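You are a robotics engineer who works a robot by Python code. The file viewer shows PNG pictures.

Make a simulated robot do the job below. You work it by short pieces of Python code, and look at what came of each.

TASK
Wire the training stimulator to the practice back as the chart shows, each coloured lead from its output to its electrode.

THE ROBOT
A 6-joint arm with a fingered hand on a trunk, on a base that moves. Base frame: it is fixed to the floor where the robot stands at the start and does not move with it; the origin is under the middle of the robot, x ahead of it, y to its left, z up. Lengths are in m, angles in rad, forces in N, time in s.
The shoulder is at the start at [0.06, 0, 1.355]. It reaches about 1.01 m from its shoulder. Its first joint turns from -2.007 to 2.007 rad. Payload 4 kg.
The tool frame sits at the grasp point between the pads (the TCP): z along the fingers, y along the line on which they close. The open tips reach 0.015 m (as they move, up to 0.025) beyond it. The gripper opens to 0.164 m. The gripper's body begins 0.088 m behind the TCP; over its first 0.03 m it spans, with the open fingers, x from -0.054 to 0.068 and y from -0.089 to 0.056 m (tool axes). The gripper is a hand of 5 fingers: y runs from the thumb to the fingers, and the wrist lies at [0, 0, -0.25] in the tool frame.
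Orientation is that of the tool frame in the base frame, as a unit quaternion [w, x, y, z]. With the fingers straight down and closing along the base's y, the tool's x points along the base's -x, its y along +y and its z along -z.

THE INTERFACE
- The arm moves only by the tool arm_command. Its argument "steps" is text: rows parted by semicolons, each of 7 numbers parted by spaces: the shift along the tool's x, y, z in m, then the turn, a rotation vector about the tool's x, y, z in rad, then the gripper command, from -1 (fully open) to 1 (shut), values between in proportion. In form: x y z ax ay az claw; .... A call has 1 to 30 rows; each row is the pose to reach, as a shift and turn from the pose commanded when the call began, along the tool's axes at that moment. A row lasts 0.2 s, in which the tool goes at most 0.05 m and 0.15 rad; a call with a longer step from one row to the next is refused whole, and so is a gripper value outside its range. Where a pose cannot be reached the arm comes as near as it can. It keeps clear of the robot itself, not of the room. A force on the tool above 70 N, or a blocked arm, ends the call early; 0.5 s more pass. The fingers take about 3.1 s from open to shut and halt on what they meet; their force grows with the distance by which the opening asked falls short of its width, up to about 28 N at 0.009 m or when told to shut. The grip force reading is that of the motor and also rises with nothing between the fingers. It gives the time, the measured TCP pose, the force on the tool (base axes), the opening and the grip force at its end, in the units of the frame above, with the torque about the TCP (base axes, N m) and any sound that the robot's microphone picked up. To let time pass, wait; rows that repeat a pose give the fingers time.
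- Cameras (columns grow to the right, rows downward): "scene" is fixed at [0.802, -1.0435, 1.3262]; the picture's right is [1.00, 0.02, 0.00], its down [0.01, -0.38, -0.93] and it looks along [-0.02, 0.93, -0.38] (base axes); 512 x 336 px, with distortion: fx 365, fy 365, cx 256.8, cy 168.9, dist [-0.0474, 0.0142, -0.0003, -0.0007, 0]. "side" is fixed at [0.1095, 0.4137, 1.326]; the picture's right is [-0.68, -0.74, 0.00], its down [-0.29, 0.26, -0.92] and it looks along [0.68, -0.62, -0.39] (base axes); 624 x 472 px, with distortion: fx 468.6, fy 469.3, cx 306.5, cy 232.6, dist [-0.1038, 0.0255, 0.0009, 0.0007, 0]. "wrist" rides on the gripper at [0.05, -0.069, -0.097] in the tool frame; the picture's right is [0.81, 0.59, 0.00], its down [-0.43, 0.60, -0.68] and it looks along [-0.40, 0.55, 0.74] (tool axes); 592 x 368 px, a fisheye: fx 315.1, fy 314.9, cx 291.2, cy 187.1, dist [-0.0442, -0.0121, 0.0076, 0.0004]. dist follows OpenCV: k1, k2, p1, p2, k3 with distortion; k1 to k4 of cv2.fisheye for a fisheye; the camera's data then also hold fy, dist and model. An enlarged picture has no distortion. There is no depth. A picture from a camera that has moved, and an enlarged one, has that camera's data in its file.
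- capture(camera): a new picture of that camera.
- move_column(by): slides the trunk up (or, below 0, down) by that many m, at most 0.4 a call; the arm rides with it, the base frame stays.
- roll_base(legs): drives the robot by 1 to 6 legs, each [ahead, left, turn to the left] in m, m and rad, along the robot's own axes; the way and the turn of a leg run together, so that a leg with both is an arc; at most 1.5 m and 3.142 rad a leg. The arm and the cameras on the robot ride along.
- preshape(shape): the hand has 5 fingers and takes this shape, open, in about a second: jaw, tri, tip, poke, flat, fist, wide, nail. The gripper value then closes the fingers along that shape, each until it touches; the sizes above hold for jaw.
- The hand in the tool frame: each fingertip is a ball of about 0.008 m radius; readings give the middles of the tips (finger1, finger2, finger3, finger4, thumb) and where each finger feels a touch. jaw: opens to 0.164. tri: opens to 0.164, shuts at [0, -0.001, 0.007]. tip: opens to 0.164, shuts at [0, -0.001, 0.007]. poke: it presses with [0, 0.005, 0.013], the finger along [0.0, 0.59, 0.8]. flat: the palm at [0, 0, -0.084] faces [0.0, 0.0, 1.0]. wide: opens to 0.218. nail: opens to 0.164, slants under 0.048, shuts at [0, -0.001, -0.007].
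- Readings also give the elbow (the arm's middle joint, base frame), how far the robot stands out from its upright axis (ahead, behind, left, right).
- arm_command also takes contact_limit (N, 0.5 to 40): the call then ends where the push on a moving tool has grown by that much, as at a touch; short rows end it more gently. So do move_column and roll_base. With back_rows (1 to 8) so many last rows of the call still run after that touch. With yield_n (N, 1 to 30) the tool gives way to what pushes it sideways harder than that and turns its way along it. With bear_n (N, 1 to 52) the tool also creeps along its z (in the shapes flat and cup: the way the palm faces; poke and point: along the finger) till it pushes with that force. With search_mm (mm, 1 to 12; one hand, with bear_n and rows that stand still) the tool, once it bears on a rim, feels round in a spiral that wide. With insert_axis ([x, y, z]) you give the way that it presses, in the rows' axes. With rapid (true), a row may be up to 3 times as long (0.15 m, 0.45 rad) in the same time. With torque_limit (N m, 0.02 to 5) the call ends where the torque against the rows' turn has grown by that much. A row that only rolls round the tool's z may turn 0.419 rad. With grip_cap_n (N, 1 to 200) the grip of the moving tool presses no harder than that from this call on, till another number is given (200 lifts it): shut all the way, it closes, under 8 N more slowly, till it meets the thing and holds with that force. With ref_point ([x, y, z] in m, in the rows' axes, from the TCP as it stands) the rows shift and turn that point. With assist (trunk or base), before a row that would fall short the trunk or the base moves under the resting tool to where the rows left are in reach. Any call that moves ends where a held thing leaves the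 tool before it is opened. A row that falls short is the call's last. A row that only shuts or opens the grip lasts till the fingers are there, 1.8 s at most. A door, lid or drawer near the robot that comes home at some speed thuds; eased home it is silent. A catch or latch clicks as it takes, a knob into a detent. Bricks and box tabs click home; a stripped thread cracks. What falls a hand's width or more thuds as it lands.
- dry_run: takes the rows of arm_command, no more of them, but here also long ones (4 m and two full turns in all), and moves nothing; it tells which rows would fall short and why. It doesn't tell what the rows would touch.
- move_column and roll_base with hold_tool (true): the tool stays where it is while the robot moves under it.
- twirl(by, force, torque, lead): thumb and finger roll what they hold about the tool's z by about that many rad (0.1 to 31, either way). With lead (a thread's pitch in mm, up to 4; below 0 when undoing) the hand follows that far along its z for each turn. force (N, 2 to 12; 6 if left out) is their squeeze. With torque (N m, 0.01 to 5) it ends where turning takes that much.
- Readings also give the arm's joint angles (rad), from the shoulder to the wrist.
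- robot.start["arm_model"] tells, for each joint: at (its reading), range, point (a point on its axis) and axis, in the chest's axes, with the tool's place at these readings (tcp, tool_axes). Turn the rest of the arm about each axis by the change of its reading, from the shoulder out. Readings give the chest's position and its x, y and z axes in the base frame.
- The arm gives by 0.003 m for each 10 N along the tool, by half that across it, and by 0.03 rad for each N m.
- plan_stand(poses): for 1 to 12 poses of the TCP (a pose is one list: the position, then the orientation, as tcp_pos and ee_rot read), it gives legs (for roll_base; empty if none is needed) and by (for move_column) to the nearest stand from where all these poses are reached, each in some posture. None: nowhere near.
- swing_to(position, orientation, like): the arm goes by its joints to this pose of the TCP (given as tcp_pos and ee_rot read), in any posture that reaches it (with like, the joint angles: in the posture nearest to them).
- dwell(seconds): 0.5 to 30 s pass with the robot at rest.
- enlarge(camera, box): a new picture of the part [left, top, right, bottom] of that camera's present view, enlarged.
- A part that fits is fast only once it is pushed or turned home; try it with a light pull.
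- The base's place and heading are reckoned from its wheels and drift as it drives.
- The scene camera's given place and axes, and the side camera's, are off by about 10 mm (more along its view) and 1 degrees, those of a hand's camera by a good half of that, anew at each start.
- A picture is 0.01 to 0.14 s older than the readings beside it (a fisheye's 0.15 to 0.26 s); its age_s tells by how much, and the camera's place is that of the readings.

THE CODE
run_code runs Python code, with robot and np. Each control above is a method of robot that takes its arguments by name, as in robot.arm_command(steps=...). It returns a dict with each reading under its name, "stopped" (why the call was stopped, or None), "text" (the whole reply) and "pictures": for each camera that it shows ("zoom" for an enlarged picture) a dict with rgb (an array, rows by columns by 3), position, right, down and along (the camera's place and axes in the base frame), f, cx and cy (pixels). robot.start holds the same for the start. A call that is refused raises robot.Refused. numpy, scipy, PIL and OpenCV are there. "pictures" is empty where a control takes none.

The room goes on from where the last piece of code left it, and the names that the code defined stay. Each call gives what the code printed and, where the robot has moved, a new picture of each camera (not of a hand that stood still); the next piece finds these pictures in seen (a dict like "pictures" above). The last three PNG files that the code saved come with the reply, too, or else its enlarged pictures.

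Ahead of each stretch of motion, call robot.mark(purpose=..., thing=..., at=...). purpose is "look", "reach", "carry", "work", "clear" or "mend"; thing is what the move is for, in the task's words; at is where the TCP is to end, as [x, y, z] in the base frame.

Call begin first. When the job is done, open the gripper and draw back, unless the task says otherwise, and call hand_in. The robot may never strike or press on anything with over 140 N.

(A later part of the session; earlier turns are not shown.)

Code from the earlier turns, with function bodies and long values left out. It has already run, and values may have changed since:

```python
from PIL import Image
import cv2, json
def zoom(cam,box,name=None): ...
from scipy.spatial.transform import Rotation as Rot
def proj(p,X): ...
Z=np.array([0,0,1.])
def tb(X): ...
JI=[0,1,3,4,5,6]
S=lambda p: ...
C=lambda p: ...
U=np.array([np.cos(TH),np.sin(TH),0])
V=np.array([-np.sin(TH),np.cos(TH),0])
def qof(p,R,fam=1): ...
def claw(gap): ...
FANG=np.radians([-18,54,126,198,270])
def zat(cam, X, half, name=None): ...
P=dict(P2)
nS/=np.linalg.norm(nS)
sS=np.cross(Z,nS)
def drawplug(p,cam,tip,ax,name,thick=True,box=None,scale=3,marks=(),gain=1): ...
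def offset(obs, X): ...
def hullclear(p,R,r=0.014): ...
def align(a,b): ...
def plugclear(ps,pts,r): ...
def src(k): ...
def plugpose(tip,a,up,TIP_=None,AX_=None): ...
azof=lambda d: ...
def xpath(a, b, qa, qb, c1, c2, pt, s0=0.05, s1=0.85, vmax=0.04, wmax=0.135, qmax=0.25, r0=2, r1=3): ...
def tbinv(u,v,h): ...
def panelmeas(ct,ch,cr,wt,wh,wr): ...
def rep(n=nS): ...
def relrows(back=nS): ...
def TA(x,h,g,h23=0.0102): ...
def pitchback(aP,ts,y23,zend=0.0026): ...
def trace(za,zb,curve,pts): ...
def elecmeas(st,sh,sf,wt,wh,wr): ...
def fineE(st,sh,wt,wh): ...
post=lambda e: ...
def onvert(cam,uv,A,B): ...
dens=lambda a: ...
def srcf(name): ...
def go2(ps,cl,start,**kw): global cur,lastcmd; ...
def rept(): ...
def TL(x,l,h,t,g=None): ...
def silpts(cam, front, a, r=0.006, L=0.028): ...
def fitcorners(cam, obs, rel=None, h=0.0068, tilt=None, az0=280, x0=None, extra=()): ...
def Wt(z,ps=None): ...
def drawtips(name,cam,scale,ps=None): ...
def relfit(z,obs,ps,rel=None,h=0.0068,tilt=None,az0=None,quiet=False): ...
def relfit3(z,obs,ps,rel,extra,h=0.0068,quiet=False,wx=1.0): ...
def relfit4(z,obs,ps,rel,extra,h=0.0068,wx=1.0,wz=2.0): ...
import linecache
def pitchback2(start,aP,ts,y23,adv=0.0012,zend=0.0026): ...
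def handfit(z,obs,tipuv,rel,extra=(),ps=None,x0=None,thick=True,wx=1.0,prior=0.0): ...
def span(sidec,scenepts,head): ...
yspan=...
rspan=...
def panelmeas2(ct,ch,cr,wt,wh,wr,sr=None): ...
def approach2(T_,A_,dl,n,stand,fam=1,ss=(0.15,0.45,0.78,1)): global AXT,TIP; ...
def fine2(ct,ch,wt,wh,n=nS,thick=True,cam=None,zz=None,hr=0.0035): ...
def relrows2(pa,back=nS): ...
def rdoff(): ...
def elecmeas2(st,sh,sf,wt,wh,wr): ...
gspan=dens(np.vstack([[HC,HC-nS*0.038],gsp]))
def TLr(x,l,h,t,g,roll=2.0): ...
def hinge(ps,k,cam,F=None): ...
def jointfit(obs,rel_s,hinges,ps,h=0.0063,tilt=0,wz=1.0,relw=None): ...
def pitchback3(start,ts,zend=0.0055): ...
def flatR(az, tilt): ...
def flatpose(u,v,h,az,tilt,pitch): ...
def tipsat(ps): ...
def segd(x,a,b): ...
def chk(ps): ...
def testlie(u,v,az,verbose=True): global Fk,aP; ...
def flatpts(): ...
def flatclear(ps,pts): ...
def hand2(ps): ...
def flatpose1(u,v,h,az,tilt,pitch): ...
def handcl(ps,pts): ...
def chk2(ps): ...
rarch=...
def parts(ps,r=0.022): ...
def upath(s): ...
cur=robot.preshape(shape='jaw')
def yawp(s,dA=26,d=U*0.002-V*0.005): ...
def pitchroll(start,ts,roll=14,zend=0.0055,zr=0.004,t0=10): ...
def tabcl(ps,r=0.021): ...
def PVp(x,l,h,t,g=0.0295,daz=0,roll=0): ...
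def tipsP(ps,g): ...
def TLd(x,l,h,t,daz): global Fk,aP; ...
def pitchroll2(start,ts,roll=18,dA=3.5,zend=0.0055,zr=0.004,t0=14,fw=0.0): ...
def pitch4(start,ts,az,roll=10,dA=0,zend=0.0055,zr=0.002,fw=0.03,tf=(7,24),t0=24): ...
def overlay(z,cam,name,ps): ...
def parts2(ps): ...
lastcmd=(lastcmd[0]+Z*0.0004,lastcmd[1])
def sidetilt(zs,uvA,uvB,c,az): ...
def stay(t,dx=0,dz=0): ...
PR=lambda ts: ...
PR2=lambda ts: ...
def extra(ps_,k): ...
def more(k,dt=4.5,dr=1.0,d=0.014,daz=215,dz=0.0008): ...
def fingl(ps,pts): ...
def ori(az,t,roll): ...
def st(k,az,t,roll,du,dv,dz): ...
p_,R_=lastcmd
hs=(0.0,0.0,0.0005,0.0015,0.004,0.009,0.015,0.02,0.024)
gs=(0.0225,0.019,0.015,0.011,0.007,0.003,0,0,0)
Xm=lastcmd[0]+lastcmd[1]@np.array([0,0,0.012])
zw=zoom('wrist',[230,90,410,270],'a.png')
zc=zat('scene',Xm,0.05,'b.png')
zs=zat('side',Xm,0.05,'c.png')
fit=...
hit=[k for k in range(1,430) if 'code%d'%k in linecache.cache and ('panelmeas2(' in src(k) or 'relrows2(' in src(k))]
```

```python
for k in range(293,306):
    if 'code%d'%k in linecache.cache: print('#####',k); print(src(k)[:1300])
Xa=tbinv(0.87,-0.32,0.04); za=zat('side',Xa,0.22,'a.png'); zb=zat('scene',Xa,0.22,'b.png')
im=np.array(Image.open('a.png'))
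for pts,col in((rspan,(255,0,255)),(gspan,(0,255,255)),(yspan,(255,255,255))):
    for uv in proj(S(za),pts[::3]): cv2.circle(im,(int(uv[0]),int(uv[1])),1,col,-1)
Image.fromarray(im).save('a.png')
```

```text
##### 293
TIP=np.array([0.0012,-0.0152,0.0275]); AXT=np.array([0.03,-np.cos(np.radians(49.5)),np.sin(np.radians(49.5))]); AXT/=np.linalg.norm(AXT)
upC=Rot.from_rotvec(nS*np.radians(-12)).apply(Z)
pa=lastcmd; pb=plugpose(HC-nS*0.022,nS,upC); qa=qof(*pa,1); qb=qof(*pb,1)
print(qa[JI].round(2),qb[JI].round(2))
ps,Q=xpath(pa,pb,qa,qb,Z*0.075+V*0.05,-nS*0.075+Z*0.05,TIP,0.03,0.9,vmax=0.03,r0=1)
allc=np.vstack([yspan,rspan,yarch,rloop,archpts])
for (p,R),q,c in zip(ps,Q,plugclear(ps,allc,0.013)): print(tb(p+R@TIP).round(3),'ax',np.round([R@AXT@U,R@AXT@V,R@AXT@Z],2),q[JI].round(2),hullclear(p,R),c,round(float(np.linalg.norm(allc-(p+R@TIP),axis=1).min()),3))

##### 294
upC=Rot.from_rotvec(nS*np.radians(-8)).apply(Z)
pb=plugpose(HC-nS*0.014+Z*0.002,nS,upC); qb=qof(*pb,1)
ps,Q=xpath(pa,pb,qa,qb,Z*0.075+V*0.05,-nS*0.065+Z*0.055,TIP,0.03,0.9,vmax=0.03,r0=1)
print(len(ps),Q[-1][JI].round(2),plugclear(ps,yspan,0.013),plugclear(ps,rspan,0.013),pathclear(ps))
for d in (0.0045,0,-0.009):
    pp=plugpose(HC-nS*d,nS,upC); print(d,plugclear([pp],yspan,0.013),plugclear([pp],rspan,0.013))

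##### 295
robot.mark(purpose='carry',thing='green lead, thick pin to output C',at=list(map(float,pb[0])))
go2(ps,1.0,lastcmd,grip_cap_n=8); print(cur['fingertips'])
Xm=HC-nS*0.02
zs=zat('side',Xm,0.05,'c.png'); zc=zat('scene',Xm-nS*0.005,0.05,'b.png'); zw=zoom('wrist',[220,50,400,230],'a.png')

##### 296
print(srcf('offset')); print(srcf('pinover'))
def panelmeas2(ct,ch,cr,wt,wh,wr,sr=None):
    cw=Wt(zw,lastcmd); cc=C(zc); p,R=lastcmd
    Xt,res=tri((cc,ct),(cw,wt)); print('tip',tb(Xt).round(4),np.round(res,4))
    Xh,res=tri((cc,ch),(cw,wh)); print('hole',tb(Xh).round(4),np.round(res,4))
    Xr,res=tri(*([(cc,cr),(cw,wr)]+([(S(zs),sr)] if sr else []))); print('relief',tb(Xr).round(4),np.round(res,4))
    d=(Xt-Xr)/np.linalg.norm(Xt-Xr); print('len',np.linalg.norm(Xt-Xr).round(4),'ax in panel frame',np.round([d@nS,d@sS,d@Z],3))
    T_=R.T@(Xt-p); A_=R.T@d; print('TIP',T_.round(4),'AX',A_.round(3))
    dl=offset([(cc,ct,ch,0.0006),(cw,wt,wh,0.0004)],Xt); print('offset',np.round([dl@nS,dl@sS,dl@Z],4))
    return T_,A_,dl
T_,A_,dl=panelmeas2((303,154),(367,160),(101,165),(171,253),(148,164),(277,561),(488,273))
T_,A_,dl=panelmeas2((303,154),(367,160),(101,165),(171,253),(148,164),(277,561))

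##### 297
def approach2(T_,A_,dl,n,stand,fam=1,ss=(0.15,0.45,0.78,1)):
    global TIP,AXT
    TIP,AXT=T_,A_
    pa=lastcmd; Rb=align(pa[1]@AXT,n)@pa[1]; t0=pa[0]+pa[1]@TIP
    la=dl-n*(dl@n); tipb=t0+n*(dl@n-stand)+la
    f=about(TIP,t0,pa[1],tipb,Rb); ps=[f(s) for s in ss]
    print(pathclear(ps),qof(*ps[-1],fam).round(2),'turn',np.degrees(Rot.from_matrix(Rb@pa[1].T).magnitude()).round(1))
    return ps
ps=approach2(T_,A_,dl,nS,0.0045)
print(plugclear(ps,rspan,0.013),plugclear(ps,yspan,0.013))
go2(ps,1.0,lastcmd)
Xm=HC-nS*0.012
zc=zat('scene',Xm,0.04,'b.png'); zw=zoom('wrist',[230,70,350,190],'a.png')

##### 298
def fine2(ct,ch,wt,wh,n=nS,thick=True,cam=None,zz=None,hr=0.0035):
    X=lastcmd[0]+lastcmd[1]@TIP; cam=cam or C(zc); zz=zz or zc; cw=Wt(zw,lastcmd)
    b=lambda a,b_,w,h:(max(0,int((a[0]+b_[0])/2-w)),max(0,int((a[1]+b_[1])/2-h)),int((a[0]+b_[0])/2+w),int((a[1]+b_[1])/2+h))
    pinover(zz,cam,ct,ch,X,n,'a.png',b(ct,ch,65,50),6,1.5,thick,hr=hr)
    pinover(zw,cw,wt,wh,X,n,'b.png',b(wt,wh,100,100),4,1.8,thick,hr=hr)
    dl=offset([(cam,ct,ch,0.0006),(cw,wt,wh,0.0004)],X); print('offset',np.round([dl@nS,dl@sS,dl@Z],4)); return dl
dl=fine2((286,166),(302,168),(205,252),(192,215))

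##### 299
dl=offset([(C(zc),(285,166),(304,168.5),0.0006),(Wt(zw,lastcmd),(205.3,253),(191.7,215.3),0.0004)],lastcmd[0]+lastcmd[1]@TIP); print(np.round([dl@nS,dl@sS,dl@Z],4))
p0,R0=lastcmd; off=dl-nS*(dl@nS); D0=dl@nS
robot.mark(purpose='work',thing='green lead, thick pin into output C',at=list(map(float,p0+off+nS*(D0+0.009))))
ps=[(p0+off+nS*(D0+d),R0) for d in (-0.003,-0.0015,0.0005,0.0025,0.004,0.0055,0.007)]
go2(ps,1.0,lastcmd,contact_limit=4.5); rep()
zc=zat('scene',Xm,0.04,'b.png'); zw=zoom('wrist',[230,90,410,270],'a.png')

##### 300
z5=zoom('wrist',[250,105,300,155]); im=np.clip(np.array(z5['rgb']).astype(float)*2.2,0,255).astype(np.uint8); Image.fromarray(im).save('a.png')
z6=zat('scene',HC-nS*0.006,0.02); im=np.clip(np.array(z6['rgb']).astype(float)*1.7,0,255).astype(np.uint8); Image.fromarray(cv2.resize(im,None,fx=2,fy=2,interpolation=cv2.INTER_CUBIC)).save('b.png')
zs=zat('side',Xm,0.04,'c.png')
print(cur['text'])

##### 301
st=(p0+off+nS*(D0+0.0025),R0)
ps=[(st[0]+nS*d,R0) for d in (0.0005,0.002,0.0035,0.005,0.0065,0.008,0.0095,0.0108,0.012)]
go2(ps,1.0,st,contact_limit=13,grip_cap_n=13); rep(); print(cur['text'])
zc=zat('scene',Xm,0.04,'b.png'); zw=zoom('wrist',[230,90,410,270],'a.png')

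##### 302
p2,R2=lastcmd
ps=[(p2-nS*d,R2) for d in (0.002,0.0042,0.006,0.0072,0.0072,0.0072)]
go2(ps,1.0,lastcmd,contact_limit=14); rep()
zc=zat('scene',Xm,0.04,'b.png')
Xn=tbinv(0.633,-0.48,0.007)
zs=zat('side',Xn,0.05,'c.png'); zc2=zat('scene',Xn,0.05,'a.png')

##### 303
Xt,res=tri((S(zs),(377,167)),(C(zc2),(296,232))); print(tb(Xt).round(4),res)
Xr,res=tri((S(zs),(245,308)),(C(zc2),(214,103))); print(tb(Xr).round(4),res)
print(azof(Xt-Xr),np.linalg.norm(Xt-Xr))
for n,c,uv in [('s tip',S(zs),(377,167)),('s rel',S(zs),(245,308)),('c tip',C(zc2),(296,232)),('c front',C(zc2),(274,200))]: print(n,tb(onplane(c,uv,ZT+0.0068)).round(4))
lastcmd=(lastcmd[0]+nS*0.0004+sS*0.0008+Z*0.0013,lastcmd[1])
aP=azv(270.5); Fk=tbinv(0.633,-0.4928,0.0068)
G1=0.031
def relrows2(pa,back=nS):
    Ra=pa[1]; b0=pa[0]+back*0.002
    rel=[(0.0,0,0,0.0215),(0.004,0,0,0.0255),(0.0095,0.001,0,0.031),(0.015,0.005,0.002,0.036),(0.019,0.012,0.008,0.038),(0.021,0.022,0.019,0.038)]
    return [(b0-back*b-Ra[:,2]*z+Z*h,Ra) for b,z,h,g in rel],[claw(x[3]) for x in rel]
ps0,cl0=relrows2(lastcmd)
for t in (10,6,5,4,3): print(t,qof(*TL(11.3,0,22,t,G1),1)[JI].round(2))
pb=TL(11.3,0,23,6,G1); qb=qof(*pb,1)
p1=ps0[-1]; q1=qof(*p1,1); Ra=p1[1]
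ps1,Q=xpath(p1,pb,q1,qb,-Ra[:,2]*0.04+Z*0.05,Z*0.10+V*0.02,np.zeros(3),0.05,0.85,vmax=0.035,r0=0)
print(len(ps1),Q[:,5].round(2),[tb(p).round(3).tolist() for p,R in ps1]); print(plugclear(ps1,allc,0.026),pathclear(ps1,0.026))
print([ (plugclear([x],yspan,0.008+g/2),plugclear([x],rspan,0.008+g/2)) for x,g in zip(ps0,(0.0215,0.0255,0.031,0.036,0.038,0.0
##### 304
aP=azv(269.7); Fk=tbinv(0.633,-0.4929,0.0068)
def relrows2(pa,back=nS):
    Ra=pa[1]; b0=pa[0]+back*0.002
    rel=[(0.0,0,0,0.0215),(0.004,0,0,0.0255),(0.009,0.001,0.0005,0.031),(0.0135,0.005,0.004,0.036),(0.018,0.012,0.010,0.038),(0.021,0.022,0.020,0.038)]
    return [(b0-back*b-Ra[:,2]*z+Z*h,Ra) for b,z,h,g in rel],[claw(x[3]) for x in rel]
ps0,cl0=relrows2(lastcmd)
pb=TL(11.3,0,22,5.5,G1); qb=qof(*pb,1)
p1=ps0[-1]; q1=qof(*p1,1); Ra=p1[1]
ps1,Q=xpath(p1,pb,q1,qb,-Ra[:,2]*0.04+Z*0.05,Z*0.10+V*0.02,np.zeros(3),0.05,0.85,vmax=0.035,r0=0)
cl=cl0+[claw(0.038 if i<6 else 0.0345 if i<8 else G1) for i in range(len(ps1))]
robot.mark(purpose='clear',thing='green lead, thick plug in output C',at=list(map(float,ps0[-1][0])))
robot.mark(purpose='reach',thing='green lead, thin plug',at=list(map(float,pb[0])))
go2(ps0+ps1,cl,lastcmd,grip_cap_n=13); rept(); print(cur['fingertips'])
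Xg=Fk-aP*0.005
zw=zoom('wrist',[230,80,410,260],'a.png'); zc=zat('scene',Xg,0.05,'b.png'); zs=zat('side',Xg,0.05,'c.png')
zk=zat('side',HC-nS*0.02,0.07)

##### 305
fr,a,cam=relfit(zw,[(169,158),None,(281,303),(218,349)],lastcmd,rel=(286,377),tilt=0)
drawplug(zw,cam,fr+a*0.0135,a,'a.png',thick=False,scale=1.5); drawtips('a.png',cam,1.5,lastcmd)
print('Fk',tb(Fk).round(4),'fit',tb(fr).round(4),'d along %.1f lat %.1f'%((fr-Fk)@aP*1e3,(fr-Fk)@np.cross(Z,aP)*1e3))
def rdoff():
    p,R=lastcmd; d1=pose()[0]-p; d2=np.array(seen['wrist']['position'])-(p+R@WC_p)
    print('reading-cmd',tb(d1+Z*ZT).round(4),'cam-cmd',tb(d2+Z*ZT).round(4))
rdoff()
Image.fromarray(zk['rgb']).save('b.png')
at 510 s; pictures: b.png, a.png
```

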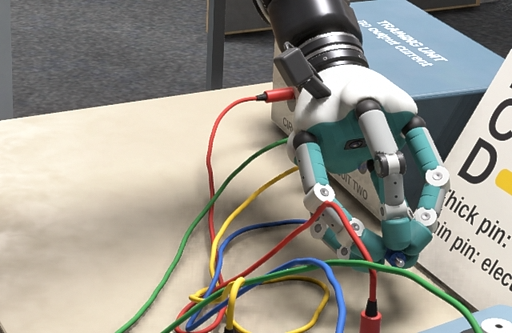

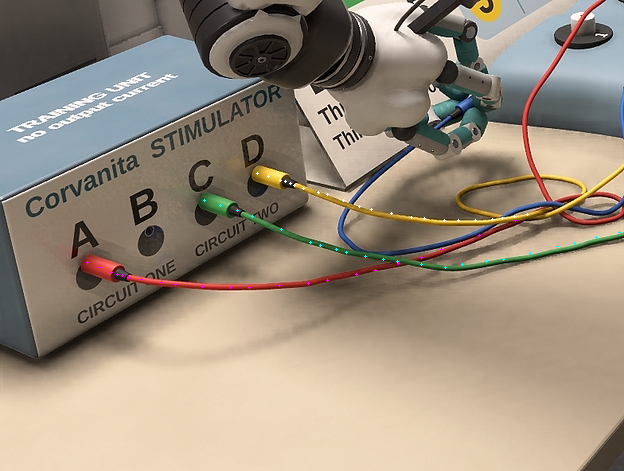

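```python
TIP=np.array([0.0037,-0.0149,0.0229]); AXT=np.array([0.123,-0.729,0.674]); AXT/=np.linalg.norm(AXT)
HB=P['holeB']; PIV=np.array([0,0.0095,0.0026])
def hinged(d,T=None,A=None):
    T=TIP if T is None else T; A=AXT if A is None else A
    Q=Rot.from_rotvec([-np.radians(d),0,0]).as_matrix()
    return PIV+Q@(T-PIV),Q@A
T2,A2=hinged(17); print(T2.round(4),A2.round(3),np.degrees(np.arctan2(A2[2],-A2[1])))
def fingpts2(F):
    out=[]
    for f,a in zip(F,FANG):
        e=np.array([np.cos(a),np.sin(a),0]); f=np.array(f); r=np.hypot(*f[:2])
        K=[np.r_[f,0.009],np.r_[f+e*0.0158+[0,0,-0.0135],0.0105],np.r_[e*(0.061+(r-0.033)*0.5)+[0,0,-0.040],0.012],np.r_[e*0.046+[0,0,-0.082],0.012]]
        for k in range(3):
            for s in np.linspace(0,1,6,endpoint=False): out.append(K[k]*(1-s)+K[k+1]*s)
    an=np.linspace(0,2*np.pi,24,endpoint=False)
    for z,r in ((-0.088,0.055),(-0.105,0.052),(-0.135,0.035)):
        out+=[[r*np.cos(a),r*np.sin(a),z,0.002] for a in an]
    return np.array(out)
HP=fingpts2(cur['fingertips'])
def clr(ps,pts,r=0.002):
    X=ps[0]+HP[:,:3]@ps[1].T; return round(float((np.linalg.norm(X[:,None]-pts[None],axis=2).min(1)-HP[:,3]).min()-r)*1e3,1)
def panelcl(ps):
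    X=ps[0]+HP[:,:3]@ps[1].T; return round(float(-(((X-HB)@nS+HP[:,3]).max()))*1e3,1)
bodies=np.vstack([[P[k]-nS*d for d in np.linspace(0,0.028,8)] for k in('holeA','holeC')])
print(np.array([tb(x) for x in rspan[::max(1,len(rspan)//10)]]).round(3).tolist()); print(np.array([tb(x) for x in gspan[::max(1,len(gspan)//10)]]).round(3).tolist())
for roll in (-20,-12,-4,4,12):
    up=Rot.from_rotvec(nS*np.radians(roll)).apply(Z)
    fin=plugpose(HB+nS*0.009,nS,up,T2,A2); T1,A1=hinged(8); R1=plugpose(HB,nS,up,T1,A1)[1]; ent=(HB+nS*0.003-R1@TIP,R1); pre=(HB-nS*0.014+Z*0.001-R1@TIP,R1); mid=plugpose(HB+nS*0.003,nS,up,T2,A2)
    print(roll,'red',[clr(x,rspan) for x in(pre,ent,mid,fin)],'green',[clr(x,gspan) for x in(pre,ent,mid,fin)],'bodies',clr(fin,bodies,0.006),'panel',[panelcl(x) for x in(ent,mid,fin)],[None if q is None else q[JI].round(2).tolist() for q in(qof(*pre,1),qof(*fin,1))])
```

```text
[ 0.0037 -0.0079  0.0291] [ 0.123 -0.5    0.857] 59.7550569510036
[[0.967, -0.204, 0.054], [0.943, -0.202, 0.054], [0.934, -0.203, 0.053], [0.921, -0.206, 0.052], [0.898, -0.211, 0.051], [0.872, -0.233, 0.043], [0.855, -0.258, 0.035], [0.84, -0.288, 0.026], [0.827, -0.322, 0.018], [0.812, -0.356, 0.015], [0.79, -0.397, 0.016]]
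[[0.959, -0.304, 0.054], [0.927, -0.301, 0.054], [0.892, -0.305, 0.045], [0.863, -0.311, 0.036], [0.847, -0.318, 0.03], [0.827, -0.332, 0.022], [0.806, -0.347, 0.015], [0.786, -0.368, 0.008], [0.768, -0.393, 0.003], [0.742, -0.428, 0.002], [0.722, -0.451, 0.002]]
-20 red [-10.7, -9.9, -10.7, -10.6] green [17.8, 12.3, 11.1, 9.0] bodies 2.5 panel [1.8, 6.4, 0.4] [[-0.83, 1.36, 1.49, -2.24, 0.69, -0.74], [-0.81, 1.42, 1.45, -2.42, 0.82, -0.61]]
-12 red [-11.4, -13.0, -10.3, -12.9] green [16.1, 10.5, 8.4, 6.3] bodies 7.5 panel [1.8, 6.4, 0.4] [[-0.79, 1.34, 1.54, -2.44, 0.66, -0.49], [-0.78, 1.41, 1.49, -2.57, 0.82, -0.4]]
-4 red [-10.8, -11.3, -12.0, -11.4] green [14.2, 8.5, 6.9, 5.2] bodies 12.8 panel [1.8, 6.4, 0.4] [[-0.75, 1.33, 1.57, -2.65, 0.66, -0.23], [-0.74, 1.4, 1.51, -2.72, 0.83, -0.19]]
4 red [-9.1, -8.9, -11.2, -11.7] green [12.5, 7.5, 7.4, 6.1] bodies 9.9 panel [1.8, 6.4, 0.4] [[-0.71, 1.33, 1.6, -2.86, 0.69, 0.01], [-0.71, 1.41, 1.53, -2.86, 0.86, 0.02]]
12 red [-6.4, -6.4, -9.2, -9.8] green [8.2, 6.2, 8.2, 8.1] bodies 4.1 panel [1.8, 6.4, 0.4] [[-0.66, 1.34, 1.61, -3.05, 0.74, 0.24], [-0.67, 1.42, 1.53, -2.99, 0.9, 0.21]]
at 510 s; pictures: none, as the robot has not moved
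```

```python
upB=Rot.from_rotvec(nS*np.radians(-4)).apply(Z)
T1,A1=hinged(8); R1=plugpose(HB,nS,upB,T1,A1)[1]
pb=(HB-nS*0.015+Z*0.002-R1@TIP,R1); pa=lastcmd; qa=qof(*pa,1); qb=qof(*pb,1)
ps,Q=xpath(pa,pb,qa,qb,Z*0.075+V*0.05,-nS*0.045+Z*0.075,TIP,0.03,0.85,vmax=0.03,r0=1)
for (p,R),q in zip(ps,Q): print(tb(p+R@TIP).round(3),'az %.0f el %.0f'%(azof(R@AXT),np.degrees(np.arcsin((R@AXT)[2]))),q[JI].round(2),hullclear(p,R),parts2((p,R))[0],'y',clr((p,R),yspan),'g',clr((p,R),gspan),'r',clr((p,R),rspan),'arch',plugclear([(p,R)],rarch,0.014))
```

```text
[ 0.874 -0.538  0.069] az 254 el 13 [-0.57  1.62  0.83 -0.98  1.29 -0.62] {'stim': 0.0141} 19 y 51.1 g 95.6 r 80.5 arch [0.025]
[ 0.874 -0.523  0.081] az 261 el 16 [-0.61  1.57  0.96 -1.07  1.25 -0.6 ] {} 22 y 44.7 g 84.0 r 72.5 arch [0.031]
[ 0.876 -0.509  0.089] az 268 el 18 [-0.65  1.52  1.07 -1.16  1.22 -0.58] {} 29 y 39.8 g 75.0 r 66.3 arch [0.037]
[ 0.877 -0.494  0.096] az 276 el 19 [-0.68  1.47  1.18 -1.25  1.19 -0.55] {} 42 y 37.3 g 69.1 r 62.1 arch [0.045]
[ 0.879 -0.478  0.101] az 283 el 20 [-0.71  1.43  1.28 -1.35  1.15 -0.53] {} 56 y 31.0 g 63.5 r 60.2 arch [0.055]
[ 0.881 -0.462  0.105] az 291 el 21 [-0.74  1.39  1.37 -1.45  1.11 -0.51] {} 70 y 25.9 g 59.9 r 60.7 arch [0.066]
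[ 0.883 -0.445  0.109] az 299 el 20 [-0.76  1.36  1.46 -1.55  1.07 -0.48] {} 83 y 27.9 g 53.5 r 62.8 arch [0.076]
[ 0.886 -0.427  0.111] az 306 el 19 [-0.78  1.32  1.54 -1.67  1.03 -0.46] {} 96 y 33.6 g 47.3 r 63.6 arch [0.087]
[ 0.889 -0.408  0.113] az 313 el 18 [-0.79  1.28  1.62 -1.79  0.99 -0.43] {} 108 y 37.2 g 45.4 r 59.8 arch [0.099]
[ 0.893 -0.388  0.114] az 321 el 16 [-0.79  1.25  1.68 -1.91  0.94 -0.4 ] {} 118 y 41.6 g 47.4 r 57.8 arch [0.112]
[ 0.897 -0.366  0.113] az 328 el 14 [-0.79  1.22  1.73 -2.05  0.89 -0.37] {} 127 y 45.7 g 47.4 r 57.0 arch [0.125]
[ 0.902 -0.344  0.111] az 334 el 12 [-0.78  1.19  1.77 -2.19  0.84 -0.34] {} 132 y 49.9 g 44.8 r 55.8 arch [0.137]
[ 0.908 -0.32   0.108] az 341 el 10 [-0.77  1.18  1.78 -2.34  0.78 -0.31] {} 135 y 53.7 g 42.2 r 51.4 arch [0.149]
[ 0.916 -0.295  0.1  ] az 348 el 8 [-0.76  1.18  1.77 -2.49  0.73 -0.27] {} 131 y 59.4 g 37.9 r 41.8 arch [0.163]
[ 0.928 -0.27   0.087] az 355 el 7 [-0.74  1.21  1.72 -2.64  0.67 -0.24] {} 116 y 64.5 g 29.7 r 25.0 arch [0.177]
[ 0.938 -0.257  0.073] az 356 el 7 [-0.75  1.26  1.65 -2.65  0.66 -0.23] {} 101 y 65.8 g 23.0 r 7.8 arch [0.186]
[ 0.945 -0.253  0.062] az 356 el 8 [-0.75  1.3   1.6  -2.65  0.66 -0.23] {} 90 y 63.7 g 18.5 r -4.3 arch [0.189]
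[ 0.949 -0.253  0.056] az 356 el 8 [-0.75  1.33  1.58 -2.65  0.66 -0.23] {} 84 y 59.9 g 14.9 r -10.3 arch [0.188]
at 510 s; pictures: none, as the robot has not moved
```

```python
robot.mark(purpose='carry',thing='blue lead, thick pin to output B',at=list(map(float,pb[0])))
go2(ps,1.0,lastcmd,grip_cap_n=11); print(cur['fingertips'],azof(nS))
Xm=HB-nS*0.02
zs=zat('side',Xm,0.07,'c.png'); zc=zat('scene',Xm-nS*0.005,0.05,'b.png'); zw=zoom('wrist',[220,50,400,230],'a.png')
```

```text
stop None F [ 0.2 -0.4  0.1] gap 0.0208 grip 10.8 ['touch: [[0.0063, -0.0024, 0.0026], [0.0075, 0.0076, 0.0036], [-0.0071, 0.0062, 0.0033], [-0.0056, -0.0012, 0.0033], -]']
[[0.0101, -0.0034, 0.0018], [0.0109, 0.0089, 0.0036], [-0.0113, 0.0091, 0.0038], [-0.0093, -0.0036, 0.0024], [-0.0002, -0.0121, 0.0025]] 355.2030498685168
at 515 s; pictures: scene, wrist, side, c.png, b.png, a.png
```

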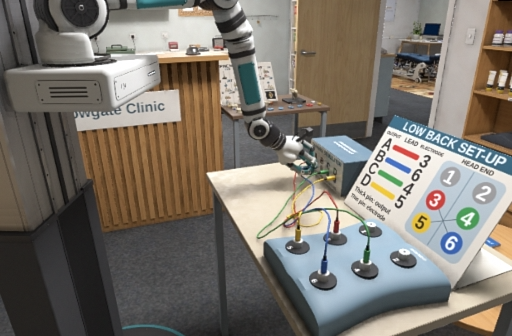

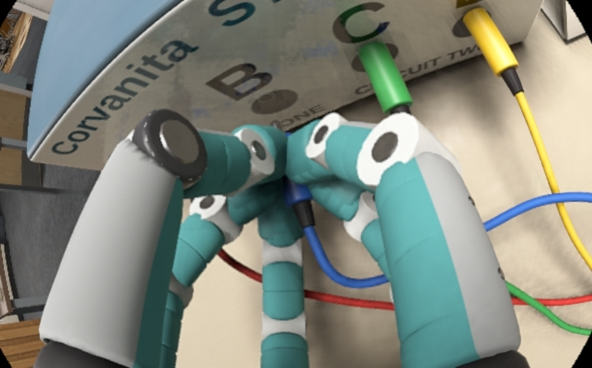

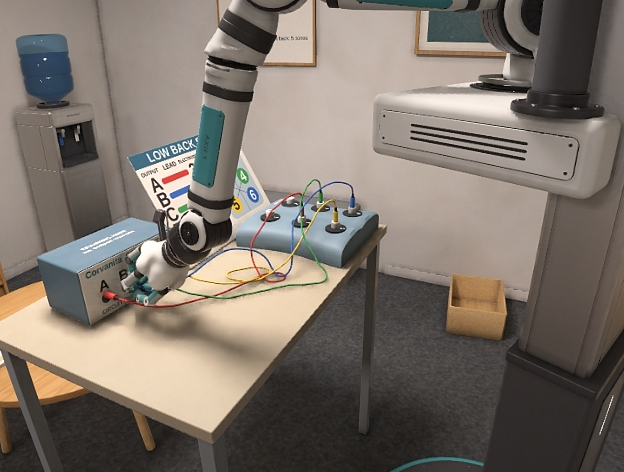

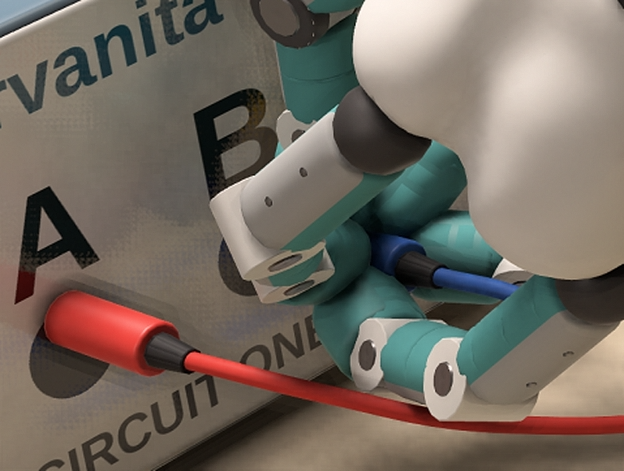

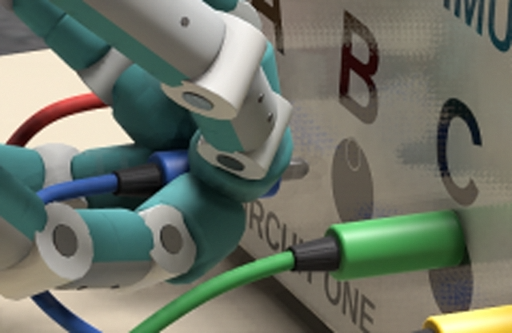

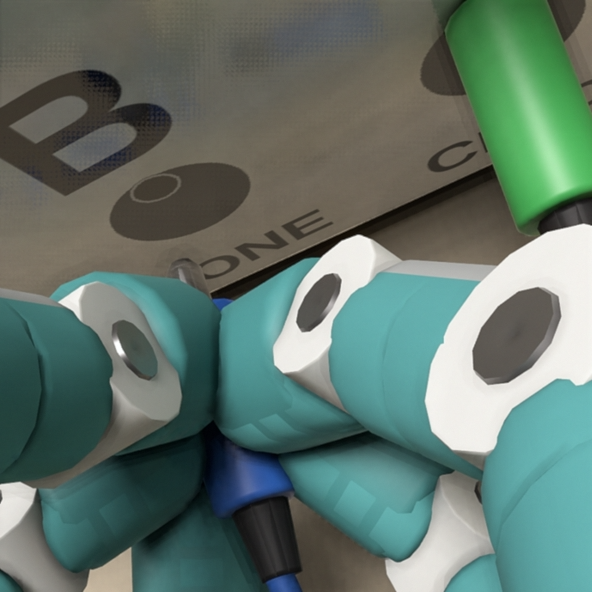

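```python
rdoff()
T_,A_,dl=panelmeas2((307,168),(353,155),(119,181),(181,262),(156,188),(282,575))
print('t',np.degrees(np.arctan2(A_[2],-A_[1])))
T_b,A_b,_=panelmeas2((307,168),(353,155),(119,181),(181,262),(156,188),(282,575),(437,276))
print('t',np.degrees(np.arctan2(A_b[2],-A_b[1])))
HP=fingpts2(cur['fingertips'])
for n,f in zip(('f1','f2','f3','f4','th'),np.array(cur['fingertips'])):
    v=f-(T_-A_*0.009); s_=-(v@A_); w=v+s_*A_; print(n,'behind front %.1f dist %.1f'%(s_*1e3,np.linalg.norm(w)*1e3),w.round(4))
Rb=align(lastcmd[1]@A_,nS)@lastcmd[1]; print('panel clearance when seated, no pivot',panelcl((HB+nS*0.009-Rb@T_,Rb)))
z6=zat('scene',HB-nS*0.012,0.025); im=np.clip(np.array(z6['rgb']).astype(float)*1.5,0,255).astype(np.uint8); Image.fromarray(cv2.resize(im,None,fx=1.7,fy=1.7,interpolation=cv2.INTER_CUBIC)).save('b.png')
```

```text
reading-cmd [ 0.0022 -0.0017  0.0005] cam-cmd [ 0.0042 -0.0011  0.0003]
tip [ 0.9525 -0.2512  0.0495] [0.0011 0.0011]
hole [ 0.9637 -0.2521  0.0513] [0.001 0.001]
relief [ 0.9049 -0.2512  0.0539] [0.0014 0.0014]
len 0.0478 ax in panel frame [ 0.992  0.083 -0.093]
TIP [ 0.0015 -0.0127  0.03  ] AX [ 0.033 -0.563  0.826]
resid mm [np.float64(0.16), np.float64(0.07)] sd mm [0.582  0.6091 0.8163]
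offset [ 0.0111 -0.0001  0.002 ]
t 55.73408587937125
tip [ 0.9525 -0.2512  0.0495] [0.0011 0.0011]
hole [ 0.9637 -0.2521  0.0513] [0.001 0.001]
relief [ 0.9051 -0.251   0.0539] [0.0013 0.0015 0.0003]
len 0.0476 ax in panel frame [ 0.993  0.078 -0.092]
TIP [ 0.0015 -0.0127  0.03  ] AX [ 0.039 -0.563  0.825]
resid mm [np.float64(0.16), np.float64(0.07)] sd mm [0.582  0.6091 0.8163]
offset [ 0.0111 -0.0001  0.002 ]
t 55.68412020185786
f1 behind front 19.2 dist 12.6 [ 0.0096 -0.0066 -0.0049]
f2 behind front 24.7 dist 11.0 [0.0106 0.0026 0.0014]
f3 behind front 25.3 dist 12.1 [-0.0116  0.0025  0.0021]
f4 behind front 19.3 dist 12.7 [-0.0098 -0.0068 -0.0043]
th behind front 14.1 dist 15.0 [-0.0009 -0.0124 -0.0084]
panel clearance when seated, no pivot 5.1
at 515 s; pictures: b.png
```

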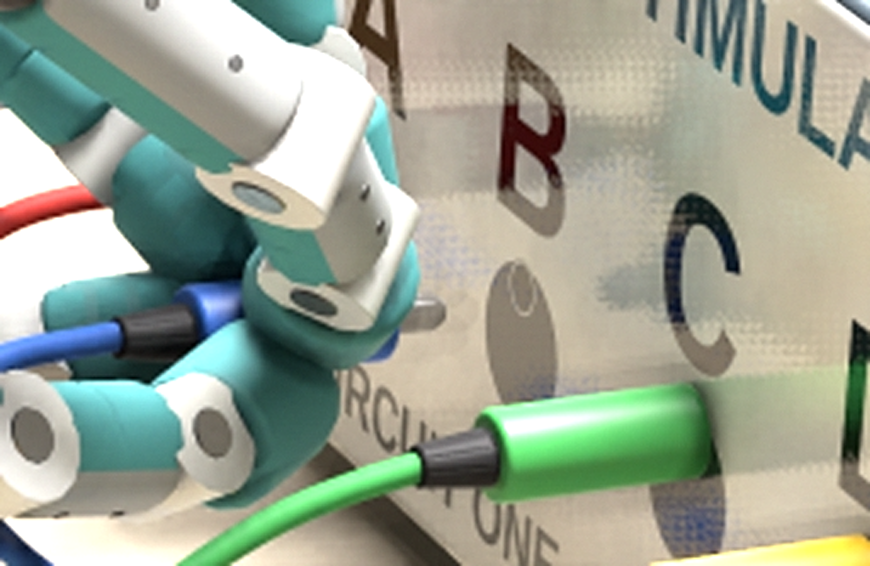

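```python
lastcmd=(lastcmd[0]+U*0.0028-V*0.0013+Z*0.0003,lastcmd[1])
T_,A_,dl=panelmeas2((307,168),(353,155),(119,181),(181,262),(156,188),(282,575),(437,276))
Rb=align(lastcmd[1]@A_,nS)@lastcmd[1]; fin=(HB+nS*0.009-Rb@T_,Rb); print('panel clearance when seated',panelcl(fin),'bodies',clr(fin,bodies,0.006),'red',clr(fin,rspan),'green',clr(fin,gspan))
ps=approach2(T_,A_,dl,nS,0.0045)
robot.mark(purpose='carry',thing='blue lead, thick pin to output B',at=list(map(float,ps[-1][0])))
go2(ps,1.0,lastcmd,contact_limit=5)
Xm=HB-nS*0.012
zc=zat('scene',Xm,0.04,'b.png'); zw=zoom('wrist',[230,70,350,190],'a.png'); zs=zat('side',HB-nS*0.03,0.07,'c.png')
```

```text
tip [ 0.9536 -0.2523  0.0502] [0.0004 0.0004]
hole [ 0.9645 -0.2534  0.0523] [0.0005 0.0005]
relief [ 0.9064 -0.2515  0.0535] [0.0001 0.0002 0.0002]
len 0.0472 ax in panel frame [ 0.995  0.067 -0.069]
TIP [ 0.0012 -0.0119  0.0284] AX [ 0.051 -0.581  0.813]
resid mm [np.float64(0.11), np.float64(0.05)] sd mm [0.582  0.6091 0.8163]
offset [ 0.0111 -0.0001  0.002 ]
panel clearance when seated 3.0 bodies 13.6 red -12.0 green 11.1
{'stim': 0.0146} [-0.78  1.37  0.    1.53 -2.55  0.74 -0.26] turn 5.5
stop None F [ 0.1 -0.2  0.8] gap 0.0188 grip 10.9 ['touch: [[0.0065, -0.0015, 0.0039], [0.0064, 0.0074, 0.0029], [-0.007, 0.0066, 0.0035], [-0.0059, -0.0025, 0.0043], -]']
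at 516 s; pictures: scene, wrist, side, b.png, a.png, c.png
```

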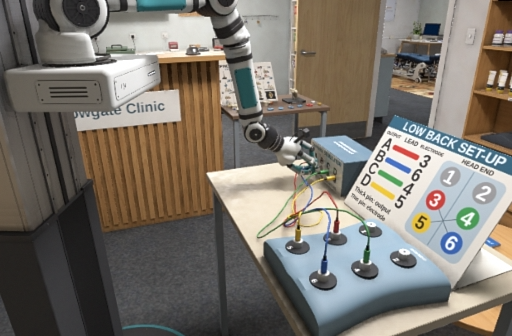

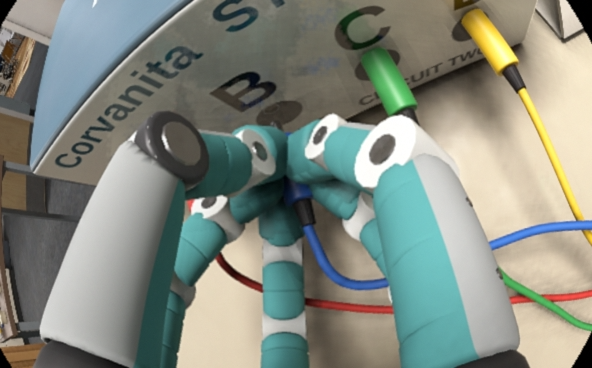

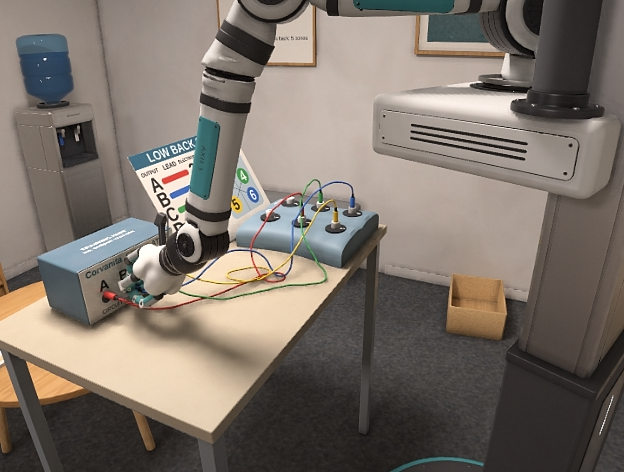

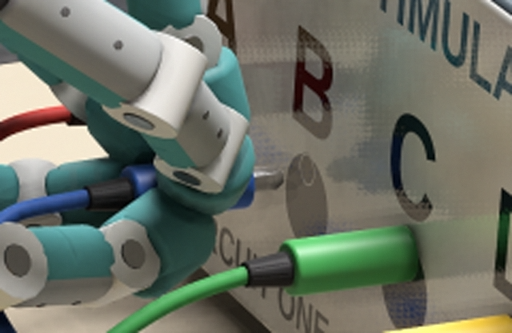

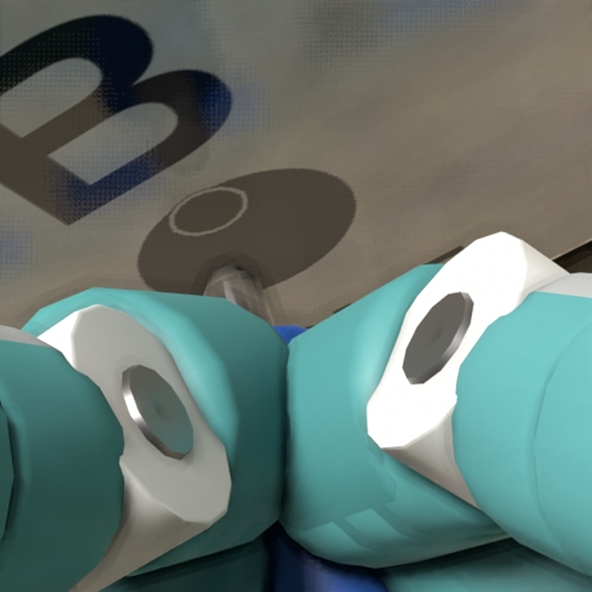

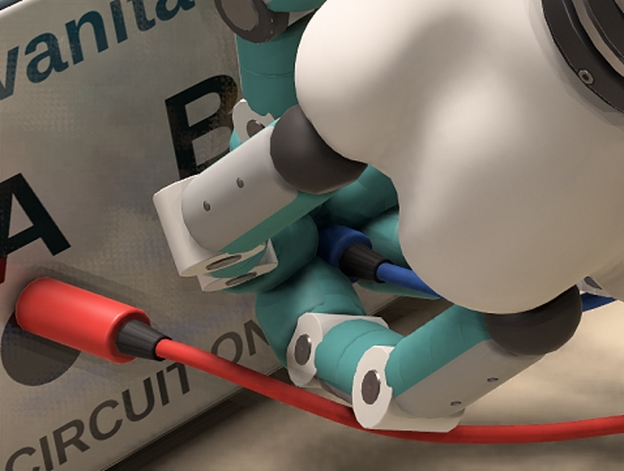

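```python
rdoff()
dl=fine2((283,180),(308,169),(226,274),(208,211))
print(srcf('pinover'))
```

```text
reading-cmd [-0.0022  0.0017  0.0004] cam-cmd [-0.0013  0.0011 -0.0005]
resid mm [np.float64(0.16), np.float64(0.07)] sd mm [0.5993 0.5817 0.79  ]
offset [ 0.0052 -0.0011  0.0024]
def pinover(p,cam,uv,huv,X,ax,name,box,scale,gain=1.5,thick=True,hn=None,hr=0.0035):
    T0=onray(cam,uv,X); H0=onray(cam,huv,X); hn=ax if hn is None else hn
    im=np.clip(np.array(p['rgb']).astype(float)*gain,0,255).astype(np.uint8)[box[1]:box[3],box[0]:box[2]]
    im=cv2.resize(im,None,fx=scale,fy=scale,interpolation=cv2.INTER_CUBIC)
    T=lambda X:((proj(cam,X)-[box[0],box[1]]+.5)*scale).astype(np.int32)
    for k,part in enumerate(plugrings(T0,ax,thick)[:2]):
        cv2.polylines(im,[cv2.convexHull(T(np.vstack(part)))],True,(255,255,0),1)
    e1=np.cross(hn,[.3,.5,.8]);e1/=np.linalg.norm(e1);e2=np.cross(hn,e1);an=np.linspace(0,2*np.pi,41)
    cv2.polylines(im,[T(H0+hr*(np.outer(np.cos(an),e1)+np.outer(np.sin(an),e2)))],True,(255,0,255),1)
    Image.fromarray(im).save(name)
at 516 s; pictures: a.png, b.png
```

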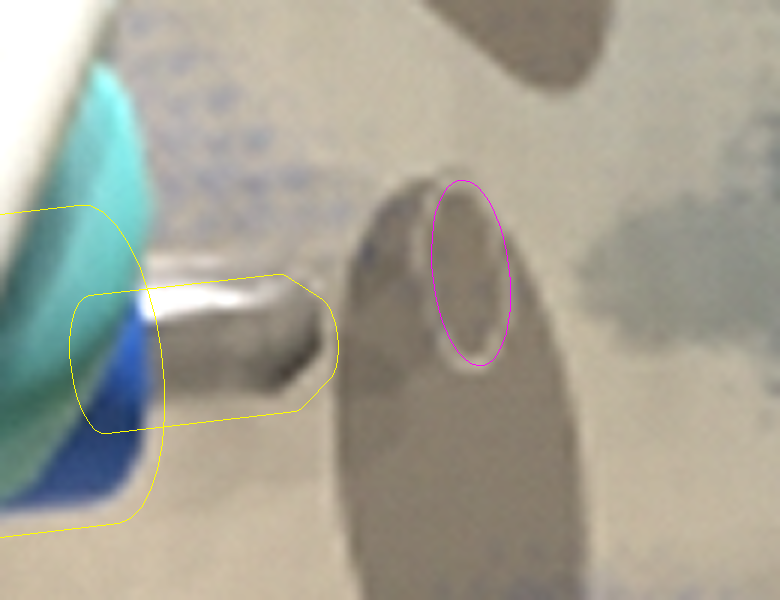

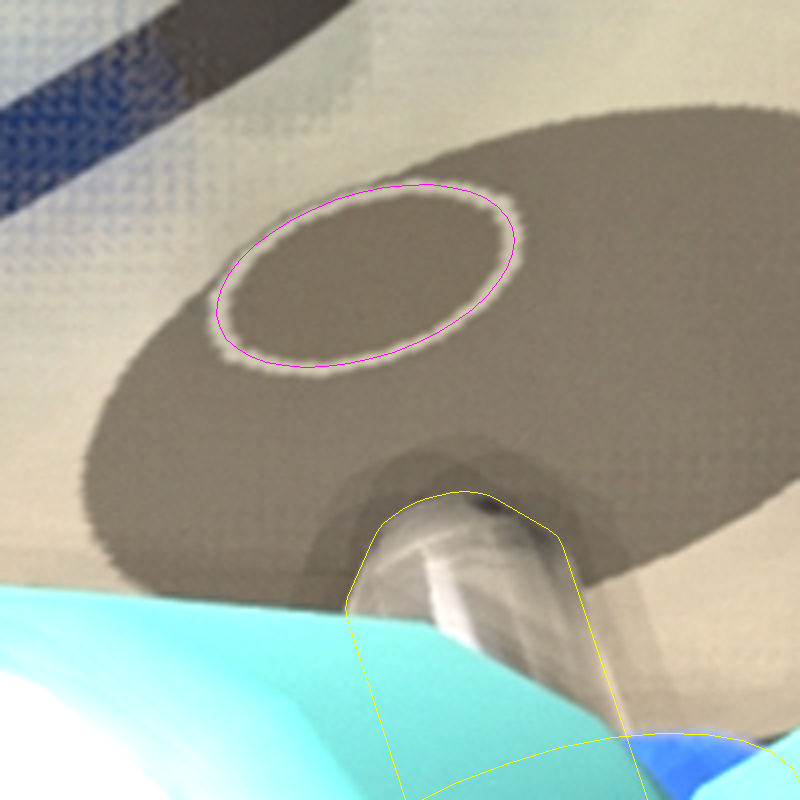

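```python
dl=offset([(C(zc),(281.3,176.8),(307.0,169.3),0.0006),(Wt(zw,lastcmd),(226,274),(208.2,211.6),0.0004)],lastcmd[0]+lastcmd[1]@TIP); print(np.round([dl@nS,dl@sS,dl@Z],4))
p0,R0=lastcmd; off=dl-nS*(dl@nS); D0=dl@nS
robot.mark(purpose='work',thing='blue lead, thick pin into output B',at=list(map(float,p0+off+nS*(D0+0.009))))
ps=[(p0+off*k+nS*(D0+d),R0) for d,k in ((-0.004,0.8),(-0.002,1),(0.0005,1),(0.0025,1),(0.004,1),(0.0055,1),(0.007,1))]
go2(ps,1.0,lastcmd,contact_limit=4.5); rep()
zc=zat('scene',Xm,0.04,'b.png'); zw=zoom('wrist',[230,70,350,190],'a.png')
```

```text
resid mm [np.float64(0.06), np.float64(0.03)] sd mm [0.599  0.5817 0.7901]
[ 0.0058 -0.0008  0.0014]
stop stopped in row 7: the force on the tool changed by as much as was asked; the commanded pose now lies on the row's line, as far along as the tool got F [-0.6 -0.5  0.1] gap 0.0182 grip 10.7 ['touch: [-, [0.0073, 0.006, 0.0029], [-0.0072, 0.0072, 0.0031], [-0.0051, -0.0025, 0.0044], -]']
moved [0.0065 0.0011 0.0019] depth 0.0008 F [-0.7 -0.3  0.1]
at 518 s; pictures: scene, wrist, side, b.png, a.png
```

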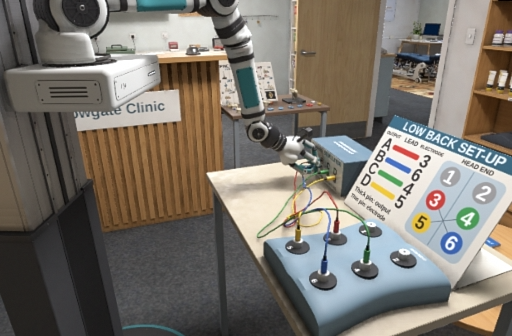

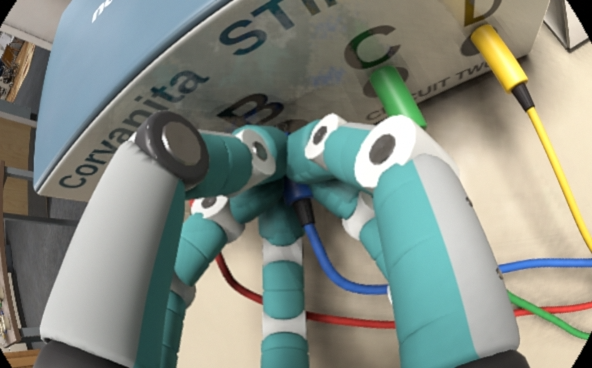

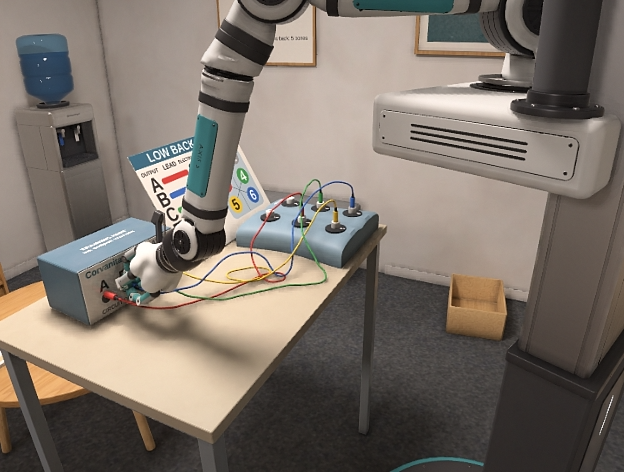

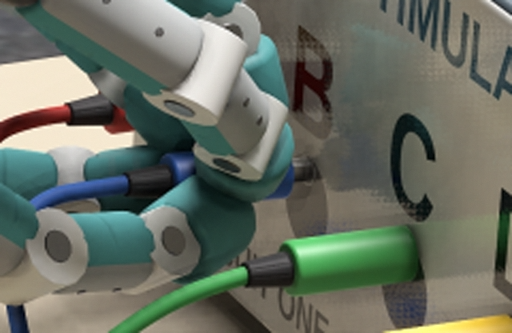

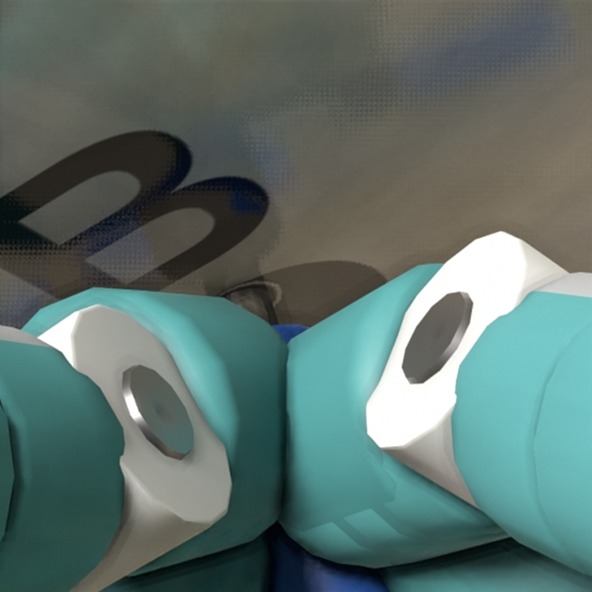

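```python
rdoff()
st_=(p0+off+nS*(D0+0.0028),R0)
ps=[(st_[0]+nS*d,R0) for d in (0.0005,0.002,0.0035,0.005,0.0065,0.008,0.0093,0.0105,0.0115)]
go2(ps,1.0,st_,contact_limit=13,grip_cap_n=13); rep(); print(cur['text'])
zc=zat('scene',Xm,0.04,'b.png'); zw=zoom('wrist',[230,90,410,270],'a.png')
```

```text
reading-cmd [-0.006   0.0024  0.0005] cam-cmd [-0.0045  0.0026 -0.0002]
stop None F [-8.9 -2.5  2.7] gap 0.0175 grip 12.7 ['touch: [[0.0058, -0.0013, 0.0043], [0.006, 0.0067, 0.0029], [-0.007, 0.0077, 0.0041], [-0.0057, -0.0007, 0.0041], -]', 'heard: snap']
moved [0.0149 0.0002 0.0003] depth 0.0092 F [-9.2  0.2  2.7]
time: 519.8
tcp_pos: [0.9713, 0.1136, 0.8589]
ee_rot: [-0.349, 0.736, -0.502, 0.29]
ft_force: [-8.9, -2.5, 2.7]
wrist_torque: [-0.05, 0.03, 0.03]
finger_gap: 0.0175
grip_force: 12.7
shape: jaw
fingertips: [[0.0091, -0.0031, 0.0022], [0.0104, 0.0092, 0.0038], [-0.0098, 0.0085, 0.0036], [-0.0089, -0.0024, 0.0026], [0.0001, -0.0098, 0.0027]]
touch: [[0.0058, -0.0013, 0.0043], [0.006, 0.0067, 0.0029], [-0.007, 0.0077, 0.0041], [-0.0057, -0.0007, 0.0041], -]
joint angles: [-0.766, 1.377, 0.0, 1.484, -2.527, 0.703, -0.291]
elbow: [0.6693, -0.049, 1.3865]
joints allow a turn about the tool's z of: [3.316, -2.618]
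trunk travel left (down, up): [-0.883, 0.107]
robot x, y, heading: [0.3492, -0.2909, -0.01]
stands out: [0.638, 0.328, 0.457, 0.308]
chest position: [0.3514, -0.2877, 1.355]
chest axes: [[1.0, -0.0073, -0.0005], [0.0073, 1.0, -0.0022], [0.0005, 0.0022, 1.0]]
heard: snap
at 520 s; pictures: scene, wrist, side, b.png, a.png
```

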